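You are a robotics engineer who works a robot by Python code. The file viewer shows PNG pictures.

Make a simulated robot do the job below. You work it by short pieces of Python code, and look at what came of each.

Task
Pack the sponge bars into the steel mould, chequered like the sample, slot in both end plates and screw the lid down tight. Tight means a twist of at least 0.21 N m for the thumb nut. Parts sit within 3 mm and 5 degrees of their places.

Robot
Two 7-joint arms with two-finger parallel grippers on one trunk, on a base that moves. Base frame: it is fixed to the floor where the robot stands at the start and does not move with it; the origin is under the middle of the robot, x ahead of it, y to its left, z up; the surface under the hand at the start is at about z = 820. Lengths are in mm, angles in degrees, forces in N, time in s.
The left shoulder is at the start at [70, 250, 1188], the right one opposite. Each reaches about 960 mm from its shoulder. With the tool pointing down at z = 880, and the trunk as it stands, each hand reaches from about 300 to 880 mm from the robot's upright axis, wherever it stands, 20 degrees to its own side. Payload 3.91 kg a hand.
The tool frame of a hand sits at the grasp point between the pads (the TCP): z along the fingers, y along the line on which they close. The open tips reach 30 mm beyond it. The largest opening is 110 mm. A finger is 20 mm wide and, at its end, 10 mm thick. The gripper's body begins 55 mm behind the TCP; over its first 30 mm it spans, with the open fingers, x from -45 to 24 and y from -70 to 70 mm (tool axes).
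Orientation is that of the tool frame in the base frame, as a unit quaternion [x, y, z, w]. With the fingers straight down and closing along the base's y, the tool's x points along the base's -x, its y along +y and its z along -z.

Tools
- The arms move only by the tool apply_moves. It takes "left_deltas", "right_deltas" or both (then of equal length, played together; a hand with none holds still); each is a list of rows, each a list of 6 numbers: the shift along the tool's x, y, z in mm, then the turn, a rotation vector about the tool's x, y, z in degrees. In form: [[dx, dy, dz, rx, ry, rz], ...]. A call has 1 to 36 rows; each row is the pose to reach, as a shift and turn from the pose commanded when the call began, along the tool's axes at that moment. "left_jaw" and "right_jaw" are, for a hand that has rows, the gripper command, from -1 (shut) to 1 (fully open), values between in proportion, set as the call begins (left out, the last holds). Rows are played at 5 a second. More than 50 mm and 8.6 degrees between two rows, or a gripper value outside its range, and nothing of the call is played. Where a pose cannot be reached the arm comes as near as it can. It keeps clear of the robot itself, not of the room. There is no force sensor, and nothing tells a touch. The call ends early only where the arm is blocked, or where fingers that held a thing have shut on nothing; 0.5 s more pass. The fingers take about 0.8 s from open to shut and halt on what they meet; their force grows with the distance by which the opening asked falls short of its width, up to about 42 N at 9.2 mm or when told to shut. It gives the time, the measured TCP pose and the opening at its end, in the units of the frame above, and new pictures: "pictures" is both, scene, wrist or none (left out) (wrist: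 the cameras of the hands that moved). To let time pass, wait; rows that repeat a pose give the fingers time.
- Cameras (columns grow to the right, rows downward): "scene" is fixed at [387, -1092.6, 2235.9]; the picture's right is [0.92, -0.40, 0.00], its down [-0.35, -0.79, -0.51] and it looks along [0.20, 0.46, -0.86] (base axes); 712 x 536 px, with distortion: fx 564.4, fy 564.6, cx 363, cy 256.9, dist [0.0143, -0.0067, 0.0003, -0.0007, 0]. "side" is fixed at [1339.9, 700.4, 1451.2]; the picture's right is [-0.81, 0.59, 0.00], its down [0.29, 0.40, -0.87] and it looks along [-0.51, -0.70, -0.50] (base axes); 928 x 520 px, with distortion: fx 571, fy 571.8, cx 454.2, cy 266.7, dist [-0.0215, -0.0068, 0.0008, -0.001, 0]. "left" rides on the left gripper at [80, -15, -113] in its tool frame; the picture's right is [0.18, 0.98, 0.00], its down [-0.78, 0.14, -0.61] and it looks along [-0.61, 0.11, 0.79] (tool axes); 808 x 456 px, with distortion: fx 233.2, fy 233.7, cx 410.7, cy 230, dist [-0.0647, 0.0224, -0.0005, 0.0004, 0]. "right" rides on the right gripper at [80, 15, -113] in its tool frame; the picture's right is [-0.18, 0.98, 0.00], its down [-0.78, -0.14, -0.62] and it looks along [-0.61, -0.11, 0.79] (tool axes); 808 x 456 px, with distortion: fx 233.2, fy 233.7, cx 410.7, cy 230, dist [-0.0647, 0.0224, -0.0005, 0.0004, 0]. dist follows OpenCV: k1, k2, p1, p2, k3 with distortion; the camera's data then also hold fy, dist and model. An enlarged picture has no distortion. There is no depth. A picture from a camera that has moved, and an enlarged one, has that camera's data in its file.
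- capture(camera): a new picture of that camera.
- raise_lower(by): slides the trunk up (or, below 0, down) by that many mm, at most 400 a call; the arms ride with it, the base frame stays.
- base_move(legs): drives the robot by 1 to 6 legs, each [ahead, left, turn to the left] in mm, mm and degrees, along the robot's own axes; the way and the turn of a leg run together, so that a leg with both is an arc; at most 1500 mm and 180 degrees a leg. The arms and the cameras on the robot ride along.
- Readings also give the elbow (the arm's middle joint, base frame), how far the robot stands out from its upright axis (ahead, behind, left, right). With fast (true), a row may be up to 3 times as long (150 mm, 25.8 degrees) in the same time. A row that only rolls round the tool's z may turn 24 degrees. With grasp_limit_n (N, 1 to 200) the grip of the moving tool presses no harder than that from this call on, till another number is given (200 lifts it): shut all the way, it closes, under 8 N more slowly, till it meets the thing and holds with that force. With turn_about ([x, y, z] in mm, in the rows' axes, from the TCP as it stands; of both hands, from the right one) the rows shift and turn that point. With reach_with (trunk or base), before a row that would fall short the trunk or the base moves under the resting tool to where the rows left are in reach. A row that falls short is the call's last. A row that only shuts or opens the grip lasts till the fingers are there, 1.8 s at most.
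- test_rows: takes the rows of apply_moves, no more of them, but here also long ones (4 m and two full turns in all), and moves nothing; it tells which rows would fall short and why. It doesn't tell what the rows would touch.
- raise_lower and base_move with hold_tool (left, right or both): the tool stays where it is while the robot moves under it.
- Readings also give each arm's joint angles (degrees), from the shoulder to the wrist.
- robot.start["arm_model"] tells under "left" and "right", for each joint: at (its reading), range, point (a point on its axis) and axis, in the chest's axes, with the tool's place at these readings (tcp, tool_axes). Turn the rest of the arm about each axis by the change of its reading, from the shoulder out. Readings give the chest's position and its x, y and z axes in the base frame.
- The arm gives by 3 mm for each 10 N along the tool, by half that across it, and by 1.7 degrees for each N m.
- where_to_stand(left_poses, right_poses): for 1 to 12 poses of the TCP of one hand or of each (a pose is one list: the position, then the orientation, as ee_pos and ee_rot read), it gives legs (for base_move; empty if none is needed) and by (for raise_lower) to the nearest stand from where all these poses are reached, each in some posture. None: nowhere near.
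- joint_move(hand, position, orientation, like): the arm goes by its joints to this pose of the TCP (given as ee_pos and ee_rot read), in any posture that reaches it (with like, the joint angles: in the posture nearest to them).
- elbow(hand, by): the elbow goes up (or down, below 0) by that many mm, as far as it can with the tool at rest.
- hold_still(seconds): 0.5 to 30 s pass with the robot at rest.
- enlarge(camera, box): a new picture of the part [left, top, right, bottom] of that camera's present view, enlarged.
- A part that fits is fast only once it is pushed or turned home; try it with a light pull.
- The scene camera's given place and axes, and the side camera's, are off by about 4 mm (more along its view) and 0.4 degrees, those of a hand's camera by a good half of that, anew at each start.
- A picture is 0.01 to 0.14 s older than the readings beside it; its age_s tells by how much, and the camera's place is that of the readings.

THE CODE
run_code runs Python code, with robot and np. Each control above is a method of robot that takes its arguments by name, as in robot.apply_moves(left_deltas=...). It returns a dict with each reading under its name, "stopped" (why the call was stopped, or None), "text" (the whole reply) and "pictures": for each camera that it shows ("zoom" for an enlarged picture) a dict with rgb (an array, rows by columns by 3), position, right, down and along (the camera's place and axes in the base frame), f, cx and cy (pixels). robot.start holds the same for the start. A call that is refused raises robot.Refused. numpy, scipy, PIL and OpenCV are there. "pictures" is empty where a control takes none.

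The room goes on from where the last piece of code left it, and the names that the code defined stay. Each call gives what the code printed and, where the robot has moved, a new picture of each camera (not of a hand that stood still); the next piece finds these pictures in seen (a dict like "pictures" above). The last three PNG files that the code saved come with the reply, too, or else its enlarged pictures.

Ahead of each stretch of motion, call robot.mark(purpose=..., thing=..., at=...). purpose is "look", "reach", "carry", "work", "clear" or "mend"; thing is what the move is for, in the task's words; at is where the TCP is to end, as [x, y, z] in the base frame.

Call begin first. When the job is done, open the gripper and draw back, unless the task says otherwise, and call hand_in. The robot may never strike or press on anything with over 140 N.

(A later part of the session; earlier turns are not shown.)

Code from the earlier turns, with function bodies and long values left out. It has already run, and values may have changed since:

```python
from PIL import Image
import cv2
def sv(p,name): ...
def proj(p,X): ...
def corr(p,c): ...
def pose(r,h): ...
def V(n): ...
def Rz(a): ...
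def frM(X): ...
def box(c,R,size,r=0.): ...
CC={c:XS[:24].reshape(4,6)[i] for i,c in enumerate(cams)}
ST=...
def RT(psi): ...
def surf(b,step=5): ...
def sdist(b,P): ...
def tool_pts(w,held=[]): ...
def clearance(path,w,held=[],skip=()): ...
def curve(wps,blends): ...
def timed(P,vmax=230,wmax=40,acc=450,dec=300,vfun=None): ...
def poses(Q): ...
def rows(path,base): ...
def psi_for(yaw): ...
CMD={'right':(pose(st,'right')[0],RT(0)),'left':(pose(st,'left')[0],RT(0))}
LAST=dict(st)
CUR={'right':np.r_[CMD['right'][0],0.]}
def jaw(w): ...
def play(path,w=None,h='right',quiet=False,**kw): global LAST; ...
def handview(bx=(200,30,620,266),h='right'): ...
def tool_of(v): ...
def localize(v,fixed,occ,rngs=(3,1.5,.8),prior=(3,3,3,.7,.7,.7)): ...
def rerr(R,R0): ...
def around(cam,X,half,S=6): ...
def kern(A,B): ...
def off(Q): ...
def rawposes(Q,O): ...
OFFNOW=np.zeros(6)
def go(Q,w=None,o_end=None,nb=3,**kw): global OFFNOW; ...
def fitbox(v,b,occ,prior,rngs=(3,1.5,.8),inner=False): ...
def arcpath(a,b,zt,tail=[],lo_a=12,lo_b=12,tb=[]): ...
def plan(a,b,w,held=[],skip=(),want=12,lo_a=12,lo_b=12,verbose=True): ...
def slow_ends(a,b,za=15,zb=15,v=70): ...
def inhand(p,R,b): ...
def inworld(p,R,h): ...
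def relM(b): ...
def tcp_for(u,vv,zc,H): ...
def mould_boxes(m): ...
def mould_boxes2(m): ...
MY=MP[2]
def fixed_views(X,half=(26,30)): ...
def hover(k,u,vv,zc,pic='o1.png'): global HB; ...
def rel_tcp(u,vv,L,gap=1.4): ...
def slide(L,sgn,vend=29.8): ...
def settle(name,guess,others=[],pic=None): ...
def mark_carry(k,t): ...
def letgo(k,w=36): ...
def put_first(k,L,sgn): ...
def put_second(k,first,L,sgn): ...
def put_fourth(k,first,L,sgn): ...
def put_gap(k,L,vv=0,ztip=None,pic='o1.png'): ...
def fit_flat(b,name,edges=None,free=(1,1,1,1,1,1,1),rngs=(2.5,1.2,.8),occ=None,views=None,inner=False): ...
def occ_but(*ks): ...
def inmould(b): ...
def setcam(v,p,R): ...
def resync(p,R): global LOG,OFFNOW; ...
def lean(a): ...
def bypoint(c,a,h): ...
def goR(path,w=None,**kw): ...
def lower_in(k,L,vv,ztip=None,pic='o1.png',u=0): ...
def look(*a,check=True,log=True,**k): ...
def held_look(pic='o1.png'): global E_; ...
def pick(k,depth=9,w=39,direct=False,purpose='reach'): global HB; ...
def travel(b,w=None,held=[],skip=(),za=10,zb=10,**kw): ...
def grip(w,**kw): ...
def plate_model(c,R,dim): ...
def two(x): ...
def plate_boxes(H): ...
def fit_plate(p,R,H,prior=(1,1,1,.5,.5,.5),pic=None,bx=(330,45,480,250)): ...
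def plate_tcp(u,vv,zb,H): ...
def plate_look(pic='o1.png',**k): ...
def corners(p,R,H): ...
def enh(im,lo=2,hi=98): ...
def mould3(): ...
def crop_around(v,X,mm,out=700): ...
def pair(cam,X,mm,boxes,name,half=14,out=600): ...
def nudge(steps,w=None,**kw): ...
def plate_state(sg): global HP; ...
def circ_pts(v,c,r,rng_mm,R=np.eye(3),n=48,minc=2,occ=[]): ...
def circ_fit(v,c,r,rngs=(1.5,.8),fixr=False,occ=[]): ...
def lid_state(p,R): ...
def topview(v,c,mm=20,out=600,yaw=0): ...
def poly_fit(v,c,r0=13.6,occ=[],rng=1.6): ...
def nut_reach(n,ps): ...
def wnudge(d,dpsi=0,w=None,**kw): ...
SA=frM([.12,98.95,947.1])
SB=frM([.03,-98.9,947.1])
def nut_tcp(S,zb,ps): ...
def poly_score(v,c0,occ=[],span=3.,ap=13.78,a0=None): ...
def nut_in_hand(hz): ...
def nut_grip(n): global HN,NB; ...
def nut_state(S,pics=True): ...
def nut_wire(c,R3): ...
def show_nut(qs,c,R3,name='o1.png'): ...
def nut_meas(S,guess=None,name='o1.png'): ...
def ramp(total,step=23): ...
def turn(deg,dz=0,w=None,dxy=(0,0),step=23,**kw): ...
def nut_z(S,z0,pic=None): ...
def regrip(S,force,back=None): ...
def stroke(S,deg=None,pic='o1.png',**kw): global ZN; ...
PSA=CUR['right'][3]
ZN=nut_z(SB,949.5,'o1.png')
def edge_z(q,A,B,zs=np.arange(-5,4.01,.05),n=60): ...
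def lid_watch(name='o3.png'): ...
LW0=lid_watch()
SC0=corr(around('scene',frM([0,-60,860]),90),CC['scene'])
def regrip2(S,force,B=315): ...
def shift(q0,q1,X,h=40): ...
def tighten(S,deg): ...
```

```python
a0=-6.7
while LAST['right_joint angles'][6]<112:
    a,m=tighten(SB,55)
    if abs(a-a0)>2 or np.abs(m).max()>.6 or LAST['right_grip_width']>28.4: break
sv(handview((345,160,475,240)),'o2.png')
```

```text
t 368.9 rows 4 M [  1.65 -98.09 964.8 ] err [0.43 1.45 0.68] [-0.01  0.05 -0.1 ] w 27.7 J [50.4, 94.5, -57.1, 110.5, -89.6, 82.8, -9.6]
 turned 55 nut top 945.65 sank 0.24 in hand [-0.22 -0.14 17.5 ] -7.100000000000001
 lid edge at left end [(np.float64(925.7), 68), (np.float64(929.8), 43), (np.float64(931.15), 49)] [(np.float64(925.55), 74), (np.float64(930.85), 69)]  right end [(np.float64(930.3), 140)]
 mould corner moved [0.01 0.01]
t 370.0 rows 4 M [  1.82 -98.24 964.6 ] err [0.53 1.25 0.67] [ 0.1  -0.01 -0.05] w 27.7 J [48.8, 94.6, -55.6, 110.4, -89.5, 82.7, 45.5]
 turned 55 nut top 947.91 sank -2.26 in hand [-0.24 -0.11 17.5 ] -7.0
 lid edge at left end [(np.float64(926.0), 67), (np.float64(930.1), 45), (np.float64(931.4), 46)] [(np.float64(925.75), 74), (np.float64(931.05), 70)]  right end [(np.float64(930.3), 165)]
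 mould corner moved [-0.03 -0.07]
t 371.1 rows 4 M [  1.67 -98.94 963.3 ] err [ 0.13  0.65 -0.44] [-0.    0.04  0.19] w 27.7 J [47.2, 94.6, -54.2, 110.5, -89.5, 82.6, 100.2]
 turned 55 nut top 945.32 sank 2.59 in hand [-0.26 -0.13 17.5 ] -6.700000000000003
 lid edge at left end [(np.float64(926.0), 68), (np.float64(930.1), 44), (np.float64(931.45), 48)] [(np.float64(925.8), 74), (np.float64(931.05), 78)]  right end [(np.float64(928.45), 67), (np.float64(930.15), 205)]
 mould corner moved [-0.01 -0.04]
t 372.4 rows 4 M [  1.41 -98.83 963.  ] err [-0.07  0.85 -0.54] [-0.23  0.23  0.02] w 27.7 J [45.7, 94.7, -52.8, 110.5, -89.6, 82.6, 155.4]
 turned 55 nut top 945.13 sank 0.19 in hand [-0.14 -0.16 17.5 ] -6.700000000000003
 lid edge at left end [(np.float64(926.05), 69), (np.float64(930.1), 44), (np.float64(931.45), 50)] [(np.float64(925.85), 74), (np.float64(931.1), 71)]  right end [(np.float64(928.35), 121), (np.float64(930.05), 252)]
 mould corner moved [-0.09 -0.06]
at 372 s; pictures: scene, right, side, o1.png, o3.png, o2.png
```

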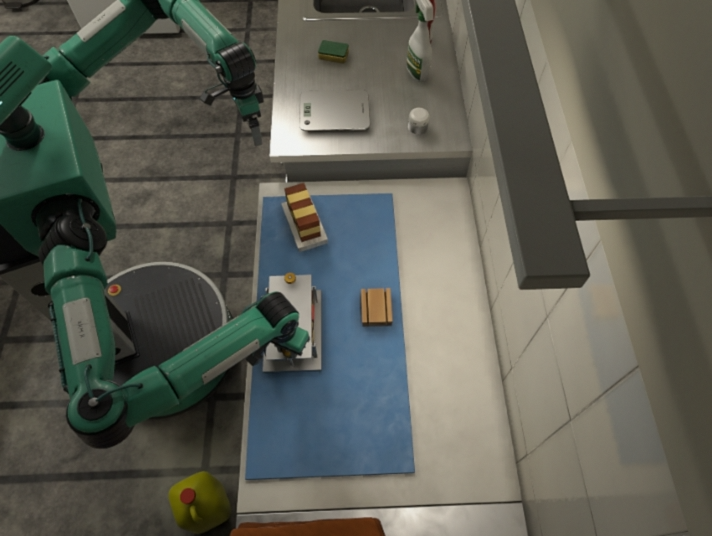

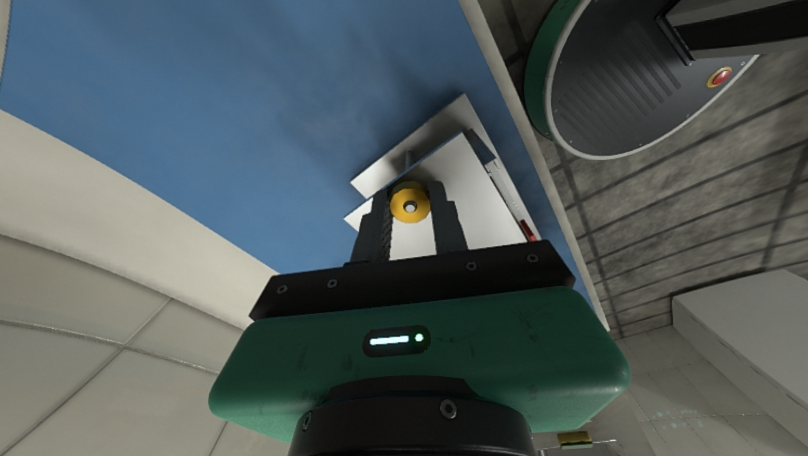

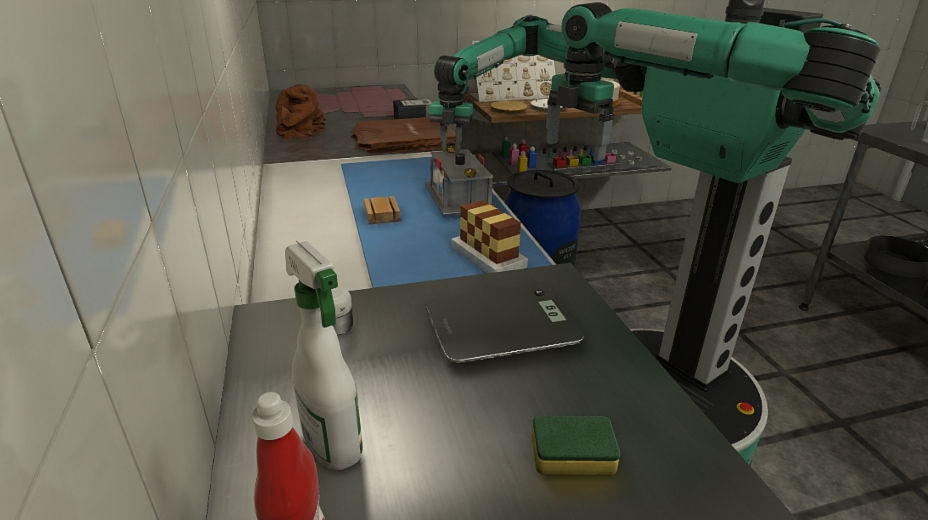

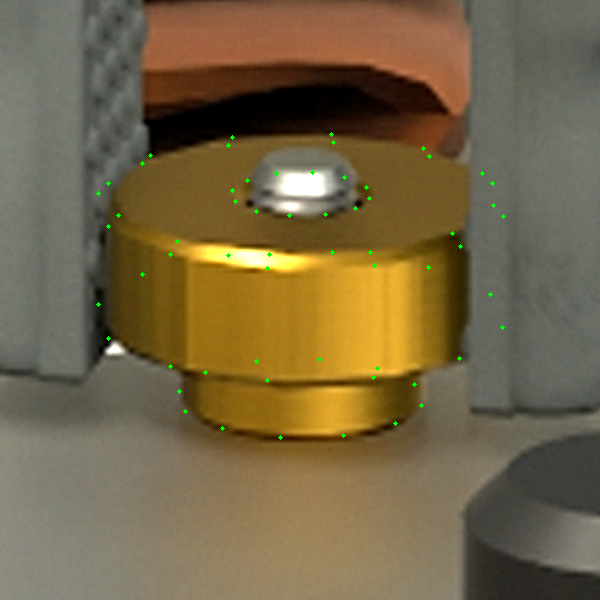

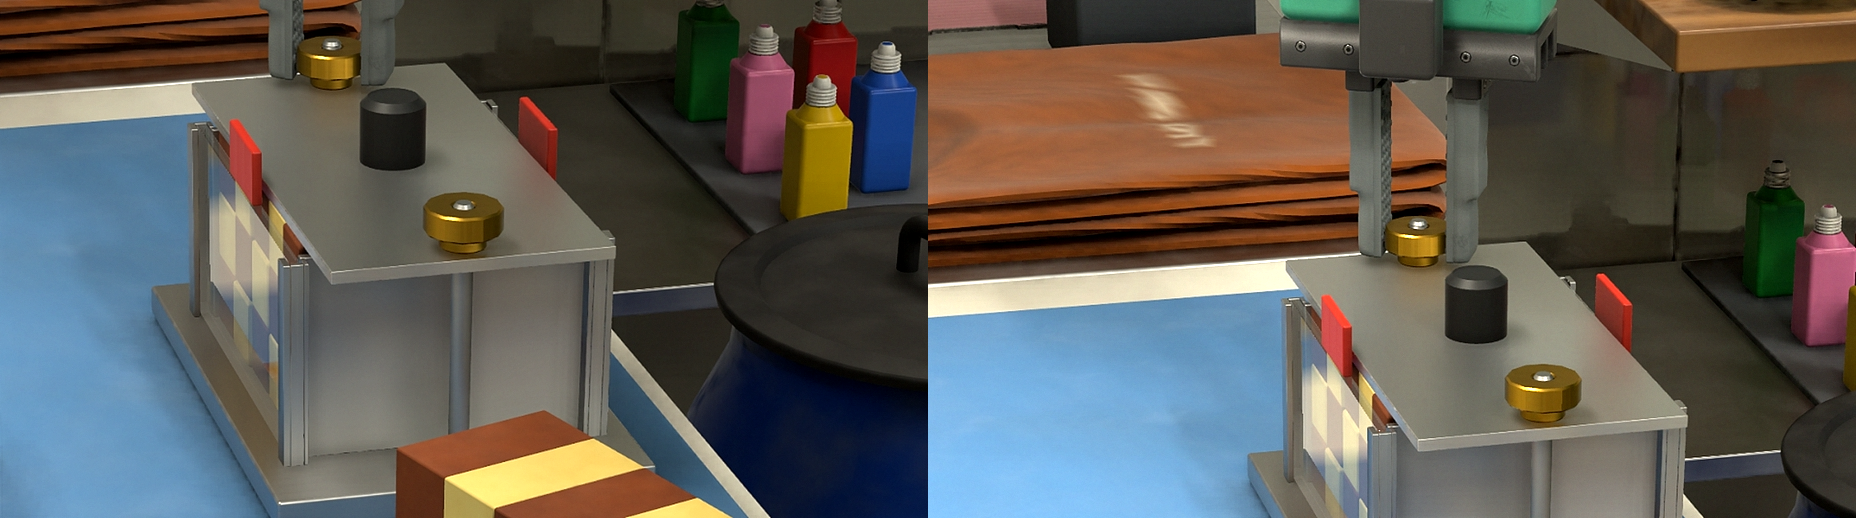

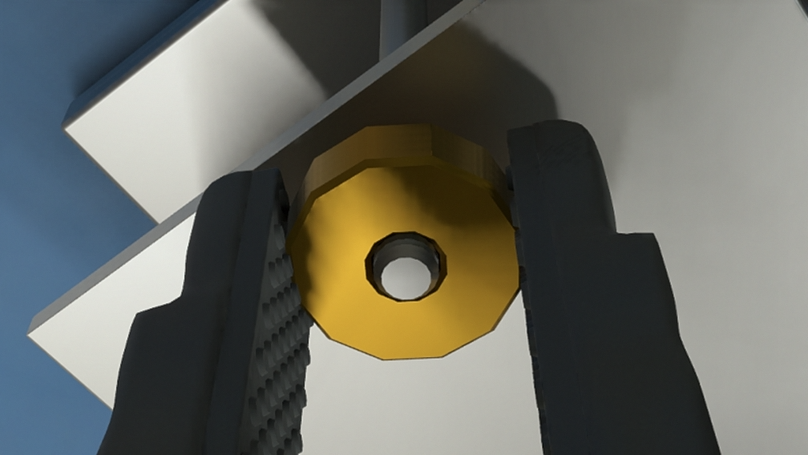

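```python
ZB=ZN; PSB=CUR['right'][3]; FLB=-6.7
ST['nutB']=box(np.r_[SB[:2],ZB-8],Rz(MY),[30,30,16])
def change(S,z,ps,force):
    global ZN
    a=CUR['right'].copy(); b=np.r_[S[:2]+[1.2,-.5],z+17.6,ps]
    P=plan(a,b,42,[],(),lo_a=20,lo_b=20); Q=timed(P,vmax=200,wmax=105,vfun=slow_ends(a,b,10,10))
    t=robot.test_rows(right_deltas=rows(rawposes(Q,np.tile(OFFNOW,(len(Q),1))),CMD['right']))['text']; print(len(Q),t); assert t.startswith('every row')
    robot.mark(purpose='clear',thing='thumb nut',at=a[:3].round(1).tolist()); grip(42); assert LAST['right_grip_width']>38
    print(' let go',nut_in_hand(17.5))
    robot.mark(purpose='reach',thing='thumb nut',at=b[:3].round(1).tolist()); go(Q,o_end=OFFNOW,nb=1); ZN=z
    hz=pose(LAST,'right')[0][2]-ZN; c,an,s=nut_in_hand((hz+17.5)/2); d=RT(ps)@(c-[0,-.28,17.5]); print(' open: nut in hand',c,an,s); assert np.abs(d).max()<3.5
    wnudge(d*.8,0,0,grasp_limit_n=force); assert 26<LAST['right_grip_width']<32
    c,an,s=nut_in_hand(17.5); print(' shut: nut in hand',c,an)
    robot.mark(purpose='work',thing='thumb nut',at=[round(float(x),1) for x in np.r_[CUR['right'][:2],961.5]]); return an
z=nut_z(SA,946.7); print(z)
a0=change(SA,z,PSA+315,16)
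sv(handview((345,160,475,240)),'o2.png')
```

```text
946.65
 arc 1009 0 [('nutB', (-0.6, 0)), ('nutA', (0.8, 55)), ('lid', (2.6, 0)), ('B1', (9.0, 55))]
20 every row is in reach
t 373.7 rows 1 M [  2.13 -98.76 963.5 ] err [ 0.63  0.65 -0.04] [-0.17  0.37  0.02] w 42.5 J [45.8, 94.6, -52.8, 110.4, -89.5, 82.6, 155.4]
 let go (array([ 0.58,  0.45, 17.5 ]), np.float64(-6.899999999999999), np.float64(24.5))
Traceback (most recent call last):
  File "code95", line 16, in <module>
    a0=change(SA,z,PSA+315,16)
  File "code95", line 10, in change
    robot.mark(purpose='reach',thing='thumb nut',at=b[:3].round(1).tolist()); go(Q,o_end=OFFNOW,nb=1); ZN=z
                                                                              ~~^^^^^^^^^^^^^^^^^^^^^
  File "code16", line 18, in go
    try: return play(path,w,**kw)
                ~~~~^^^^^^^^^^^^^
  File "code14", line 8, in play
    r=robot.apply_moves(**a,**kw); LAST=r; CMD[h]=(np.array(path[-1][0],float),path[-1][1])
Refused: row 3 steps farther than a row can; nothing moved
at 374 s; pictures: scene, right, side, 763_zoom.png, 766_zoom.png
```

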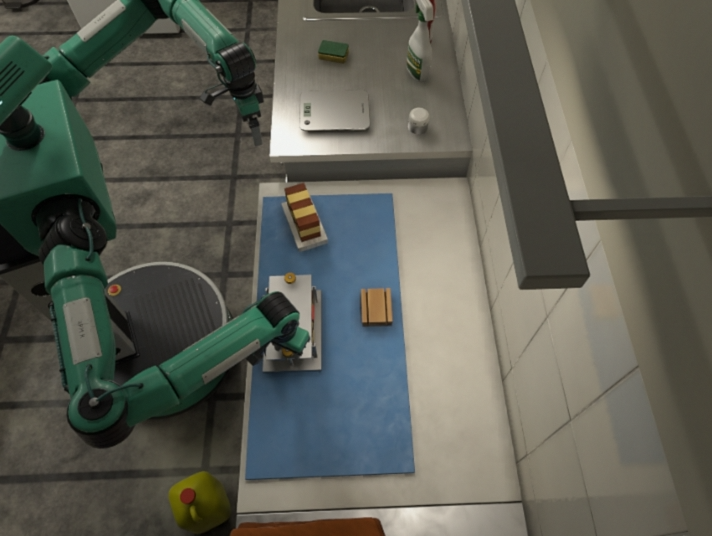

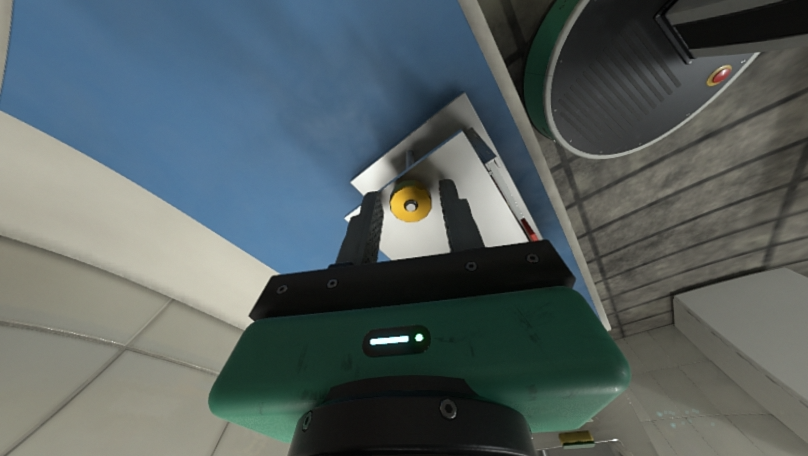

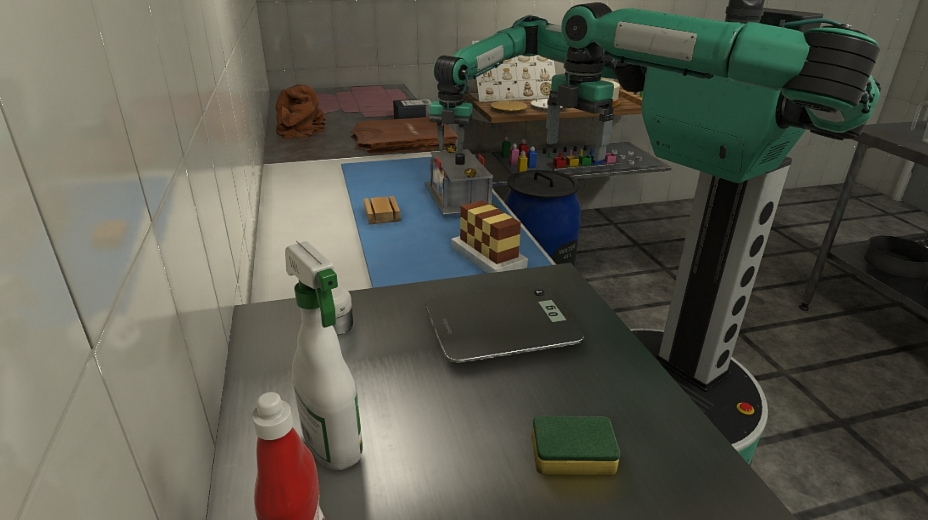

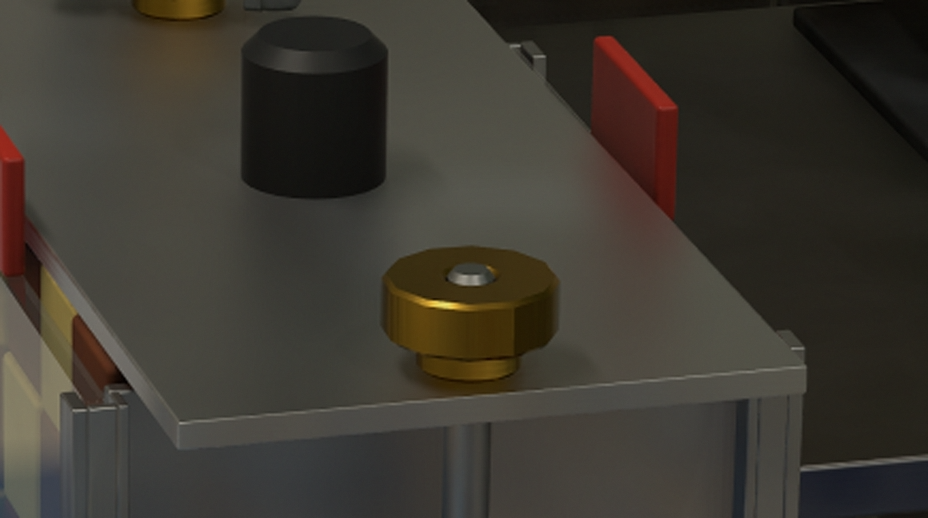

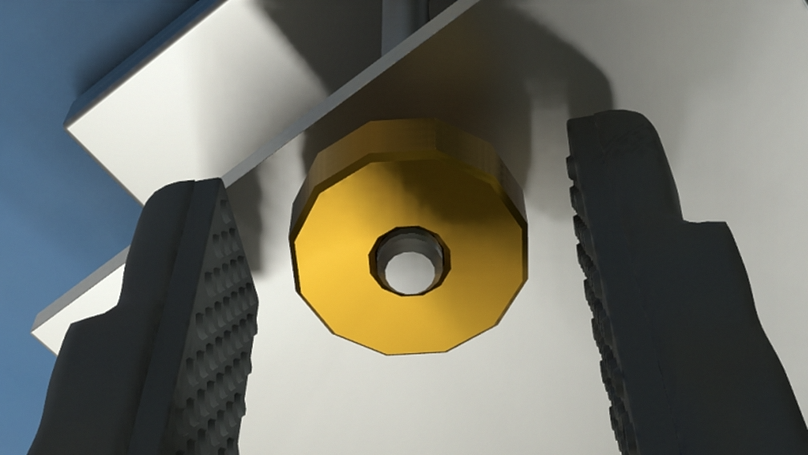

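```python
def change(S,z,ps,force):
    global ZN
    a=CUR['right'].copy(); b=np.r_[S[:2]+[1.2,-.5],z+17.8,ps]
    P=plan(a,b,42,[],(),lo_a=28,lo_b=30); Q=timed(P,vmax=180,wmax=90,acc=300,dec=200,vfun=slow_ends(a,b,14,18,60))
    t=robot.test_rows(right_deltas=rows(rawposes(Q,np.tile(OFFNOW,(len(Q),1))),CMD['right']))['text']; print(len(Q),t); assert t.startswith('every row')
    if LAST['right_grip_width']<38:
        robot.mark(purpose='clear',thing='thumb nut',at=a[:3].round(1).tolist()); grip(42); assert LAST['right_grip_width']>38
        print(' let go',nut_in_hand(17.5))
    robot.mark(purpose='reach',thing='thumb nut',at=b[:3].round(1).tolist()); go(Q,o_end=OFFNOW,nb=1,fast=bool(np.abs(np.diff(Q[:,3])).max()>8.4)); ZN=z
    hz=pose(LAST,'right')[0][2]-ZN; c,an,s=nut_in_hand((hz+17.5)/2); d=RT(ps)@(c-[0,-.28,17.5]); print(' open: nut in hand',c,an,s); assert np.abs(d).max()<3.5
    wnudge(d*.8,0,0,grasp_limit_n=force); assert 26<LAST['right_grip_width']<32
    c,an,s=nut_in_hand(17.5); print(' shut: nut in hand',c,an)
    robot.mark(purpose='work',thing='thumb nut',at=[round(float(x),1) for x in np.r_[CUR['right'][:2],961.5]]); return an
a0=change(SA,z,PSA+315,16)
sv(handview((345,160,475,240)),'o2.png')
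```

```text
arc 1019 0 [('nutB', (-0.6, 0)), ('nutA', (0.8, 57)), ('lid', (2.6, 0)), ('B8', (9.2, 0))]
25 every row is in reach
t 379.2 rows 25 M [  0.45  98.76 964.9 ] err [-1.13  0.35  0.16] [-0.2  -0.1   0.04] w 42.5 J [56.3, 68.3, -54.2, 116.0, -99.3, 98.7, -150.7]
 open: nut in hand [-1.33  0.1  17.88] -7.399999999999999 20.2
t 380.2 rows 1 M [  1.99  99.47 964.9 ] err [-0.4  -0.09  0.46] [-0.1   0.02  0.16] w 27.6 J [56.3, 68.1, -54.2, 115.7, -99.1, 98.7, -150.8]
 shut: nut in hand [-0.05 -0.23 17.5 ] -7.100000000000001
at 380 s; pictures: scene, right, side, o2.png
```

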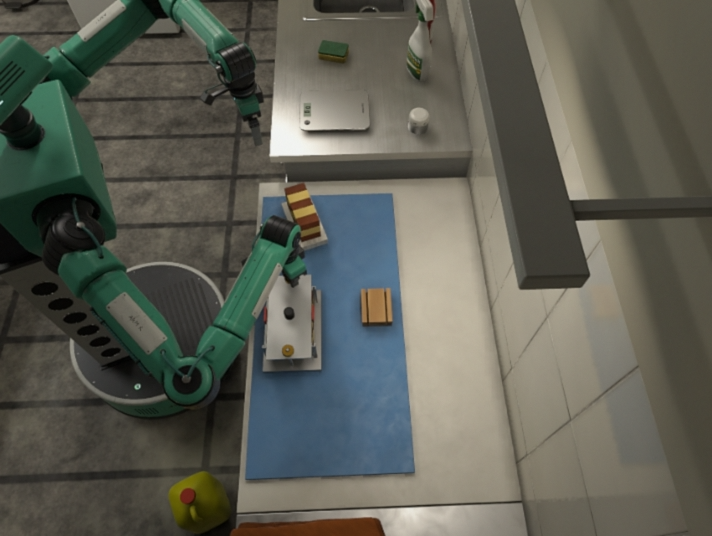

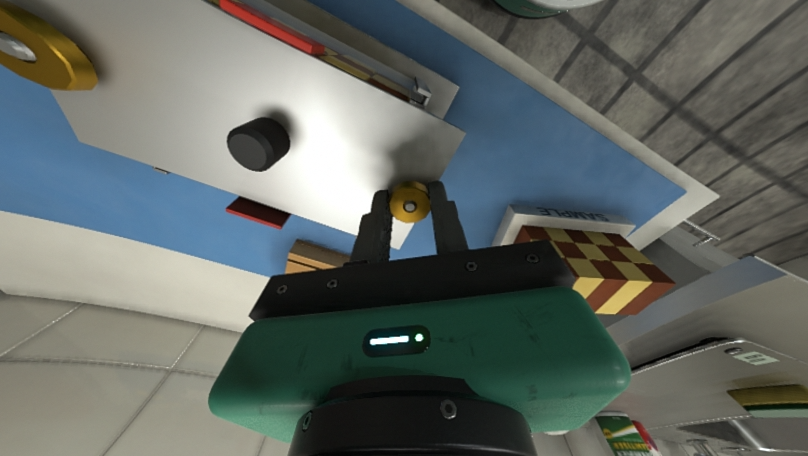

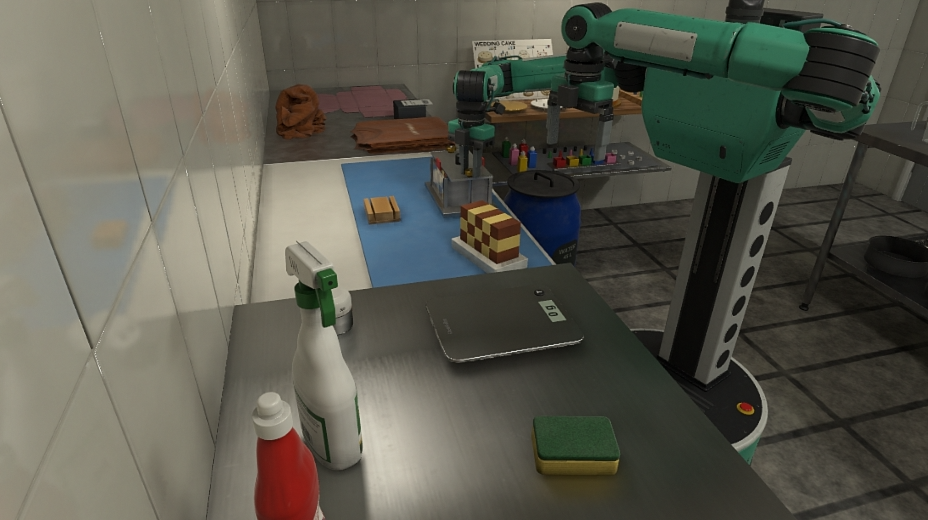

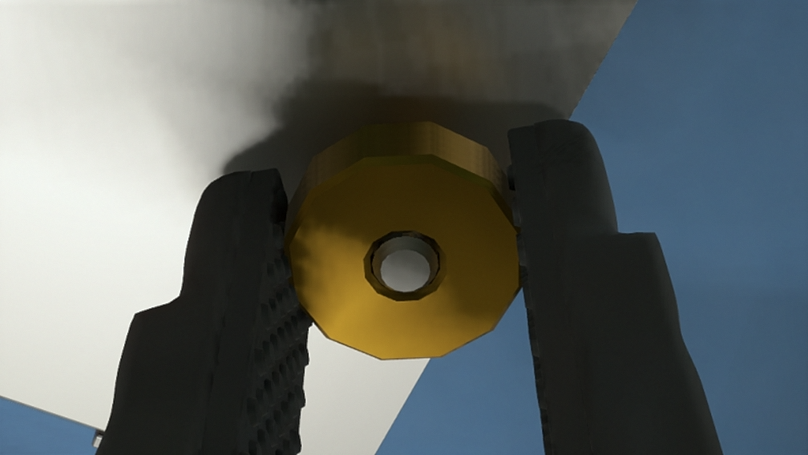

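```python
def stroke(S,deg=None,pic='o1.png',**kw):
    global ZN
    deg=min(330,165-LAST['right_joint angles'][6]) if deg is None else deg
    ze=ZN-1.25*deg/360; turn(deg,-1.25*deg/360,**kw); z=nut_z(S,ze,pic); c,a,s=nut_in_hand(17.5); print(' turned',round(deg,1),'nut top',z,'sank',round(ZN-z,2),'in hand',c,a)
    ZN=z if ze-.3<z<ZN+.3 else ze
    return a
def run(S,parts,a0):
    for d in parts:
        a,m=tighten(S,d)
        if abs((a-a0+15)%30-15)>2 or np.abs(m).max()>.6 or LAST['right_grip_width']>28.4: return True
    return False
print(run(SA,[190,65,60],a0))
sv(handview((345,160,475,240)),'o2.png')
```

```text
t 382.8 rows 10 M [  0.89  99.25 964.2 ] err [-1.5   0.11  0.42] [ 0.15  0.03 -0.18] w 27.2 J [51.0, 66.4, -47.5, 115.7, -100.7, 101.5, 38.9]
 turned 190 nut top 946.29 sank 0.36 in hand [-0.54 -0.27 17.5 ] 7.800000000000001
 lid edge at left end [(np.float64(925.6), 68), (np.float64(930.8), 92)] [(np.float64(925.35), 71), (np.float64(930.65), 65)]  right end [(np.float64(930.05), 198)]
 mould corner moved [-0.11 -0.04]
True
at 383 s; pictures: scene, right, side, o1.png, o3.png, o2.png
```

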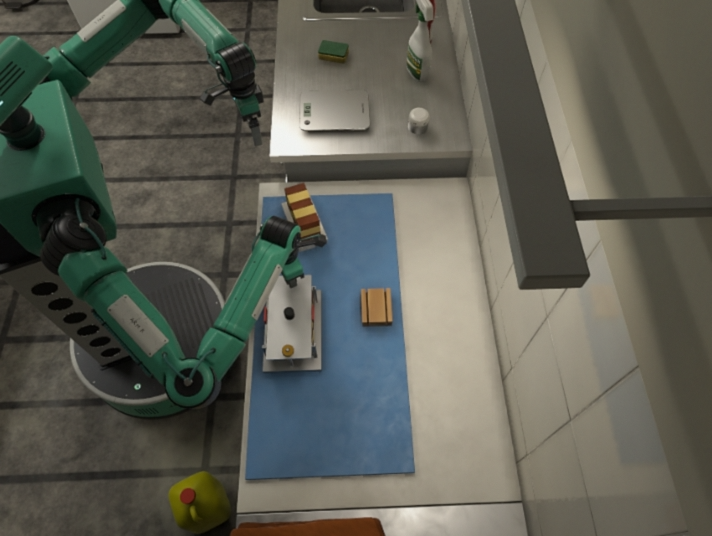

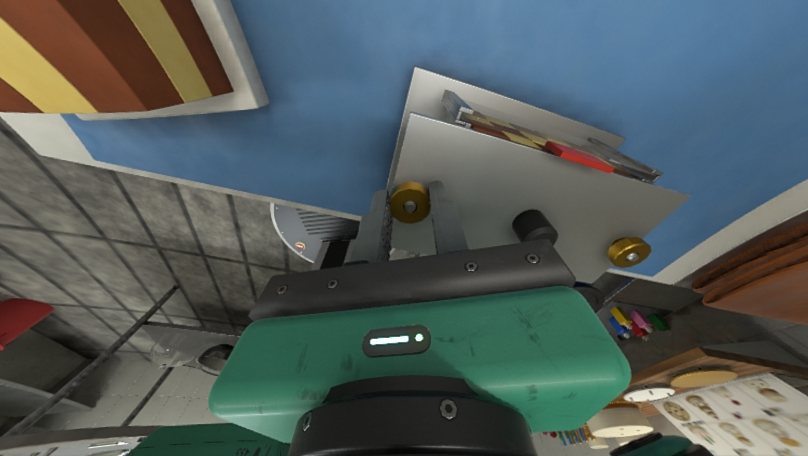

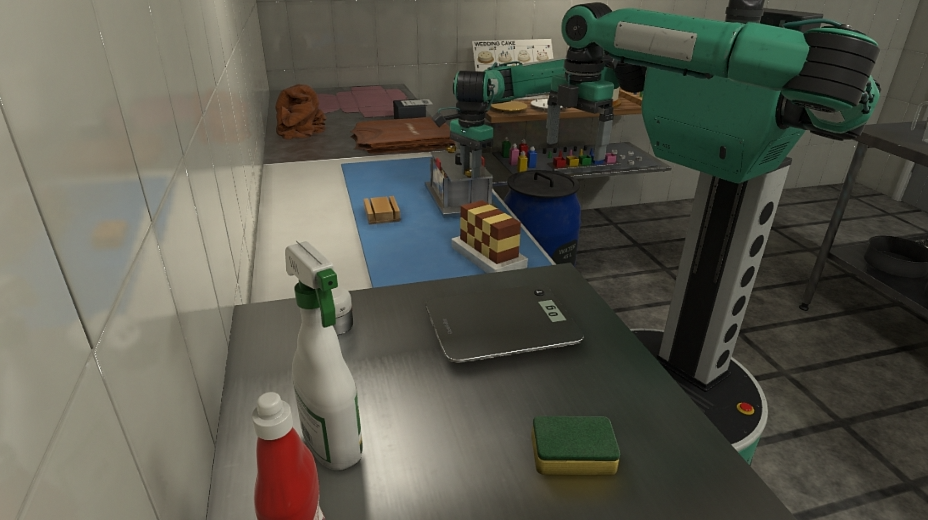

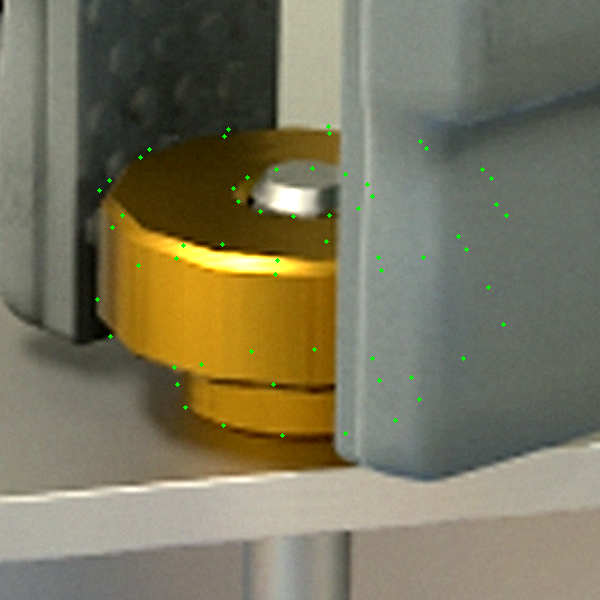

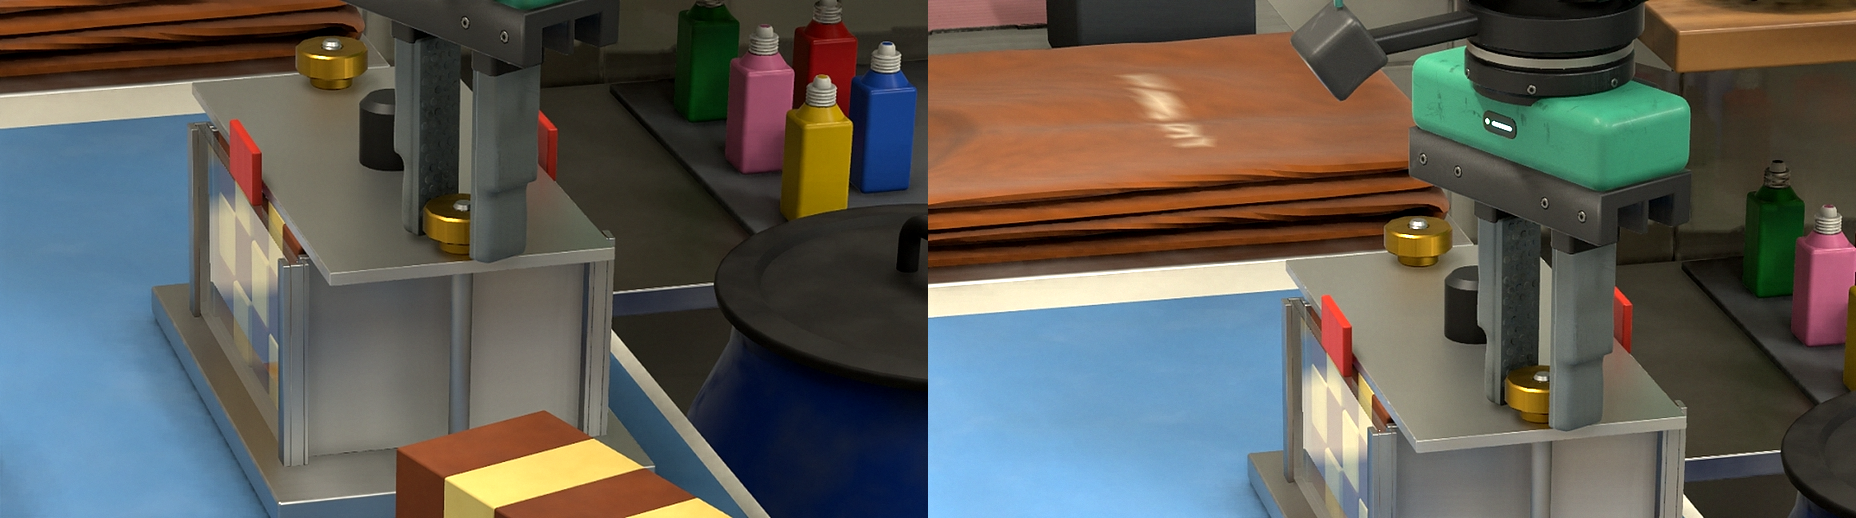

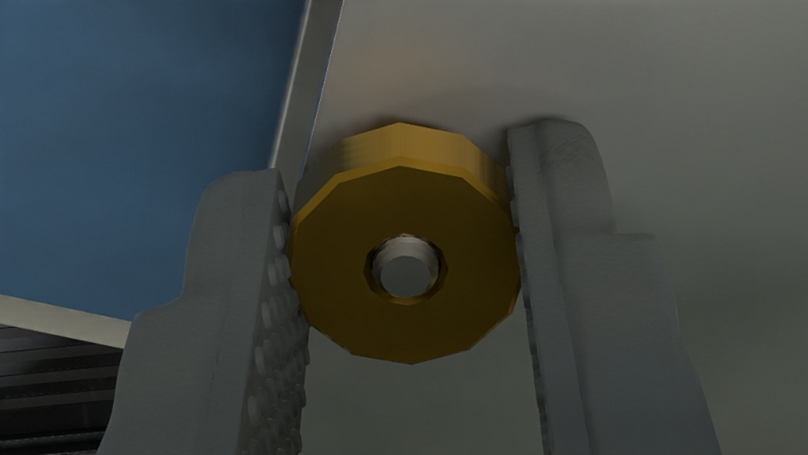

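```python
def yawlag():
    v,p,R,e=look([box([0,-.3,25.5],np.eye(3),[31,31,16])],skip=['rack'],check=False,log=False); return e
yawlag()
ZN=946.2
def tighten(S,deg,**kw):
    a=stroke(S,deg,**kw); L=lid_watch(); m=shift(LW0[2],L[2],frM([62,85,845])); m2=shift(LW0[0],L[0],frM([66,-80,915]),24); print(' mould corners moved',m,m2); yawlag(); return a,np.r_[m,m2]
tighten(SA,20,w=0,grasp_limit_n=30)
sv(handview((345,160,475,240)),'o2.png')
```

```text
look n 332 res 0.09 sd 0.07 miss [-2.57 -0.93 -0.33  0.19  0.5  -0.26] vs readings [-0.27 -0.38 -0.19] [-0.03  0.26 -0.03]
t 383.9 rows 3 M [  1.08  99.33 964.3 ] err [-1.3   0.11  0.59] [0.07 0.01 0.16] w 27.1 J [50.3, 66.1, -46.5, 115.7, -100.9, 102.0, 58.4]
 turned 20 nut top 946.13 sank 0.07 in hand [-0.75 -0.25 17.5 ] 8.399999999999999
 lid edge at left end [(np.float64(925.55), 63), (np.float64(930.75), 87)] [(np.float64(925.35), 75), (np.float64(930.6), 63)]  right end [(np.float64(930.1), 188)]
 mould corners moved [-0.06 -0.  ] [-0.03 -0.22]
 look n 289 res 0.59 sd 0.12 miss [-2.03 -0.53  1.31 -0.39 -0.94  0.24] vs readings [0.12 0.01 1.82] [-0.53 -1.15  0.12]
at 384 s; pictures: scene, right, side, o1.png, o3.png, o2.png
```

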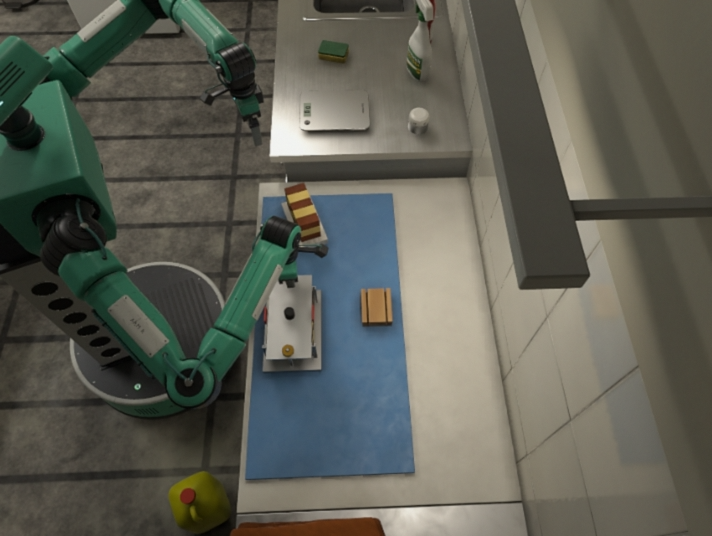

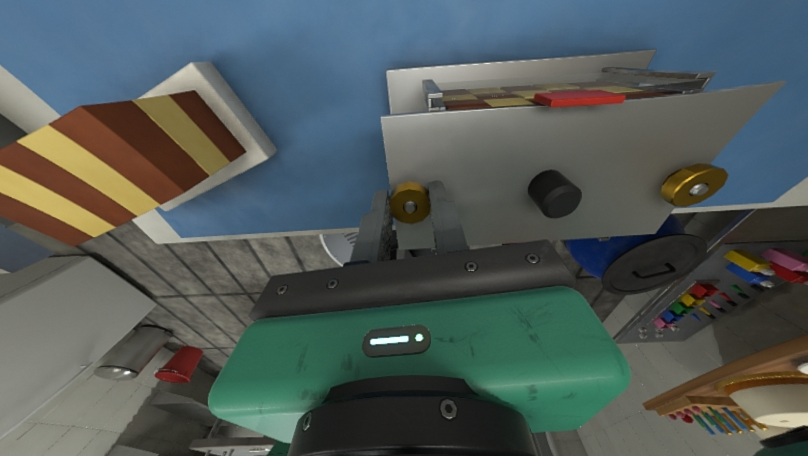

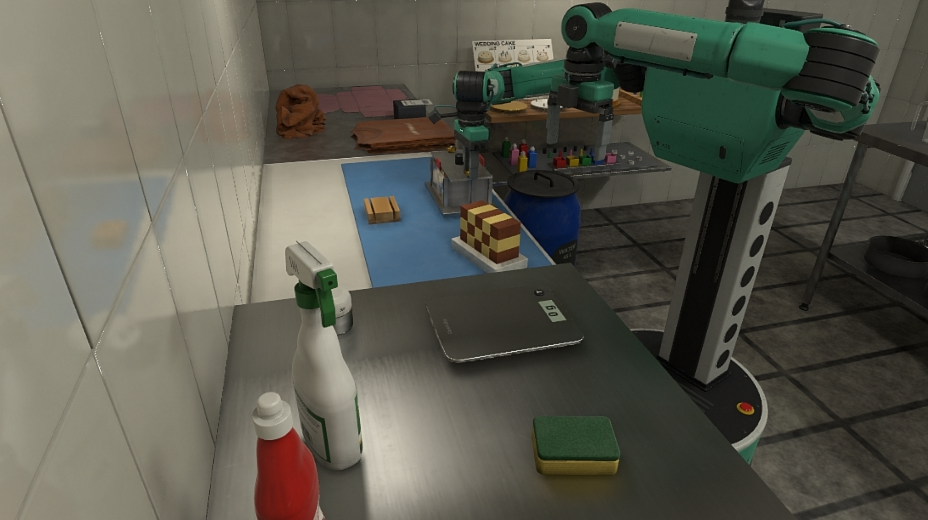

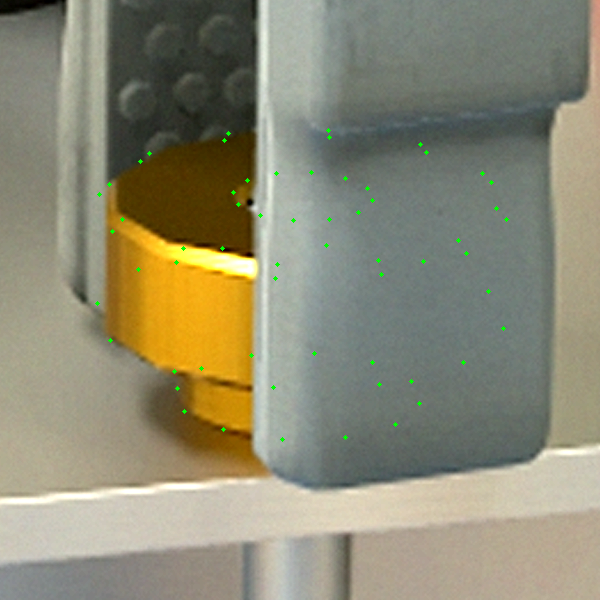

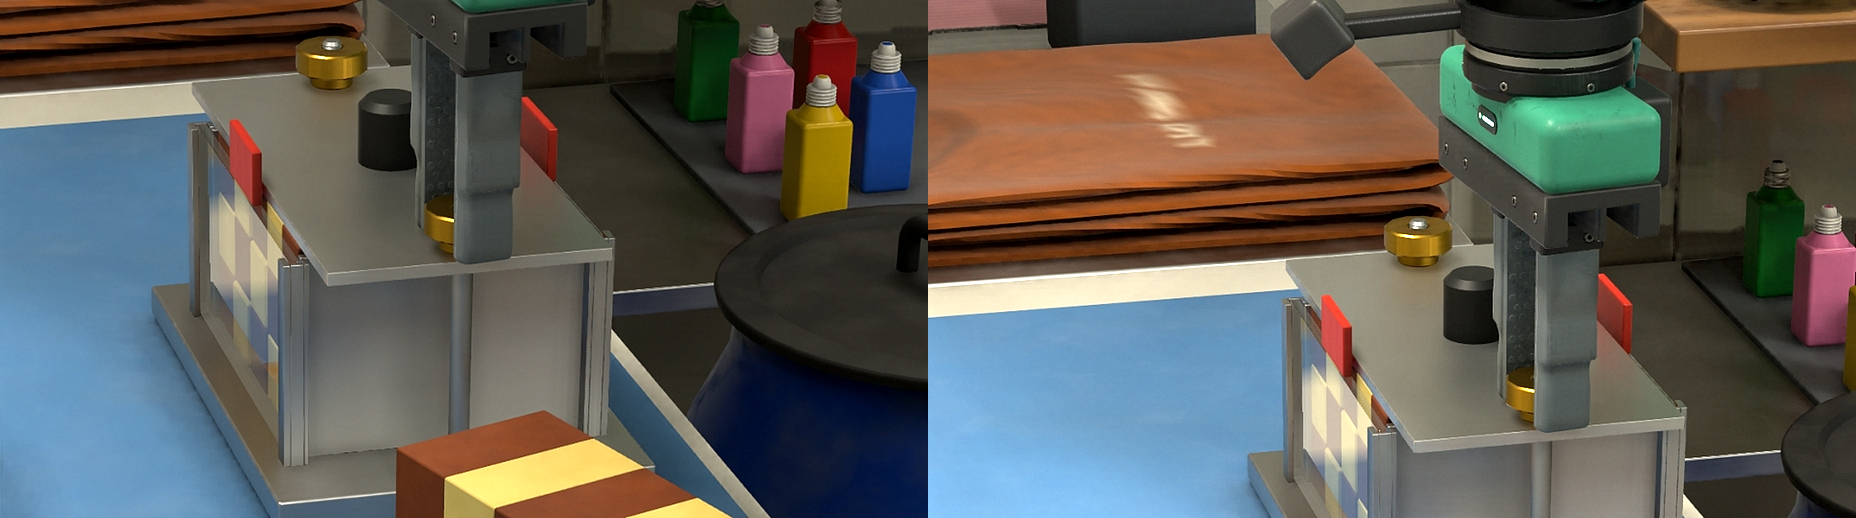

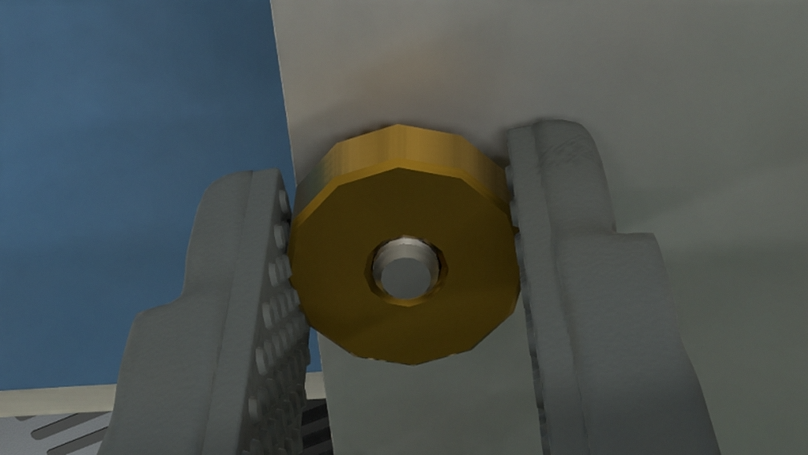

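```python
def tighten(S,deg,**kw):
    a=stroke(S,deg,**kw); L=lid_watch(); m=shift(LW0[2],L[2],frM([62,85,845])); m2=shift(LW0[0],L[0],frM([66,-80,860]),24); print(' mould corners moved',m,m2); return a,np.r_[m,m2]
print(run(SA,[35,35,35],8.0))
sv(handview((345,160,475,240)),'o2.png')
```

```text
t 385.0 rows 3 M [  0.71  99.72 964.4 ] err [-1.5   0.61  0.81] [0.02 0.26 0.22] w 29.1 J [49.6, 65.7, -45.7, 115.6, -101.3, 102.6, 93.5]
 turned 35 nut top 945.61 sank 0.52 in hand [-0.03 -0.18 17.5 ] 0.5999999999999996
 lid edge at left end [(np.float64(925.55), 64), (np.float64(930.7), 86)] [(np.float64(925.3), 78), (np.float64(930.65), 57)]  right end [(np.float64(930.1), 185)]
 mould corners moved [-0.06  0.02] [-0.09 -0.02]
True
at 385 s; pictures: scene, right, side, o1.png, o3.png, o2.png
```

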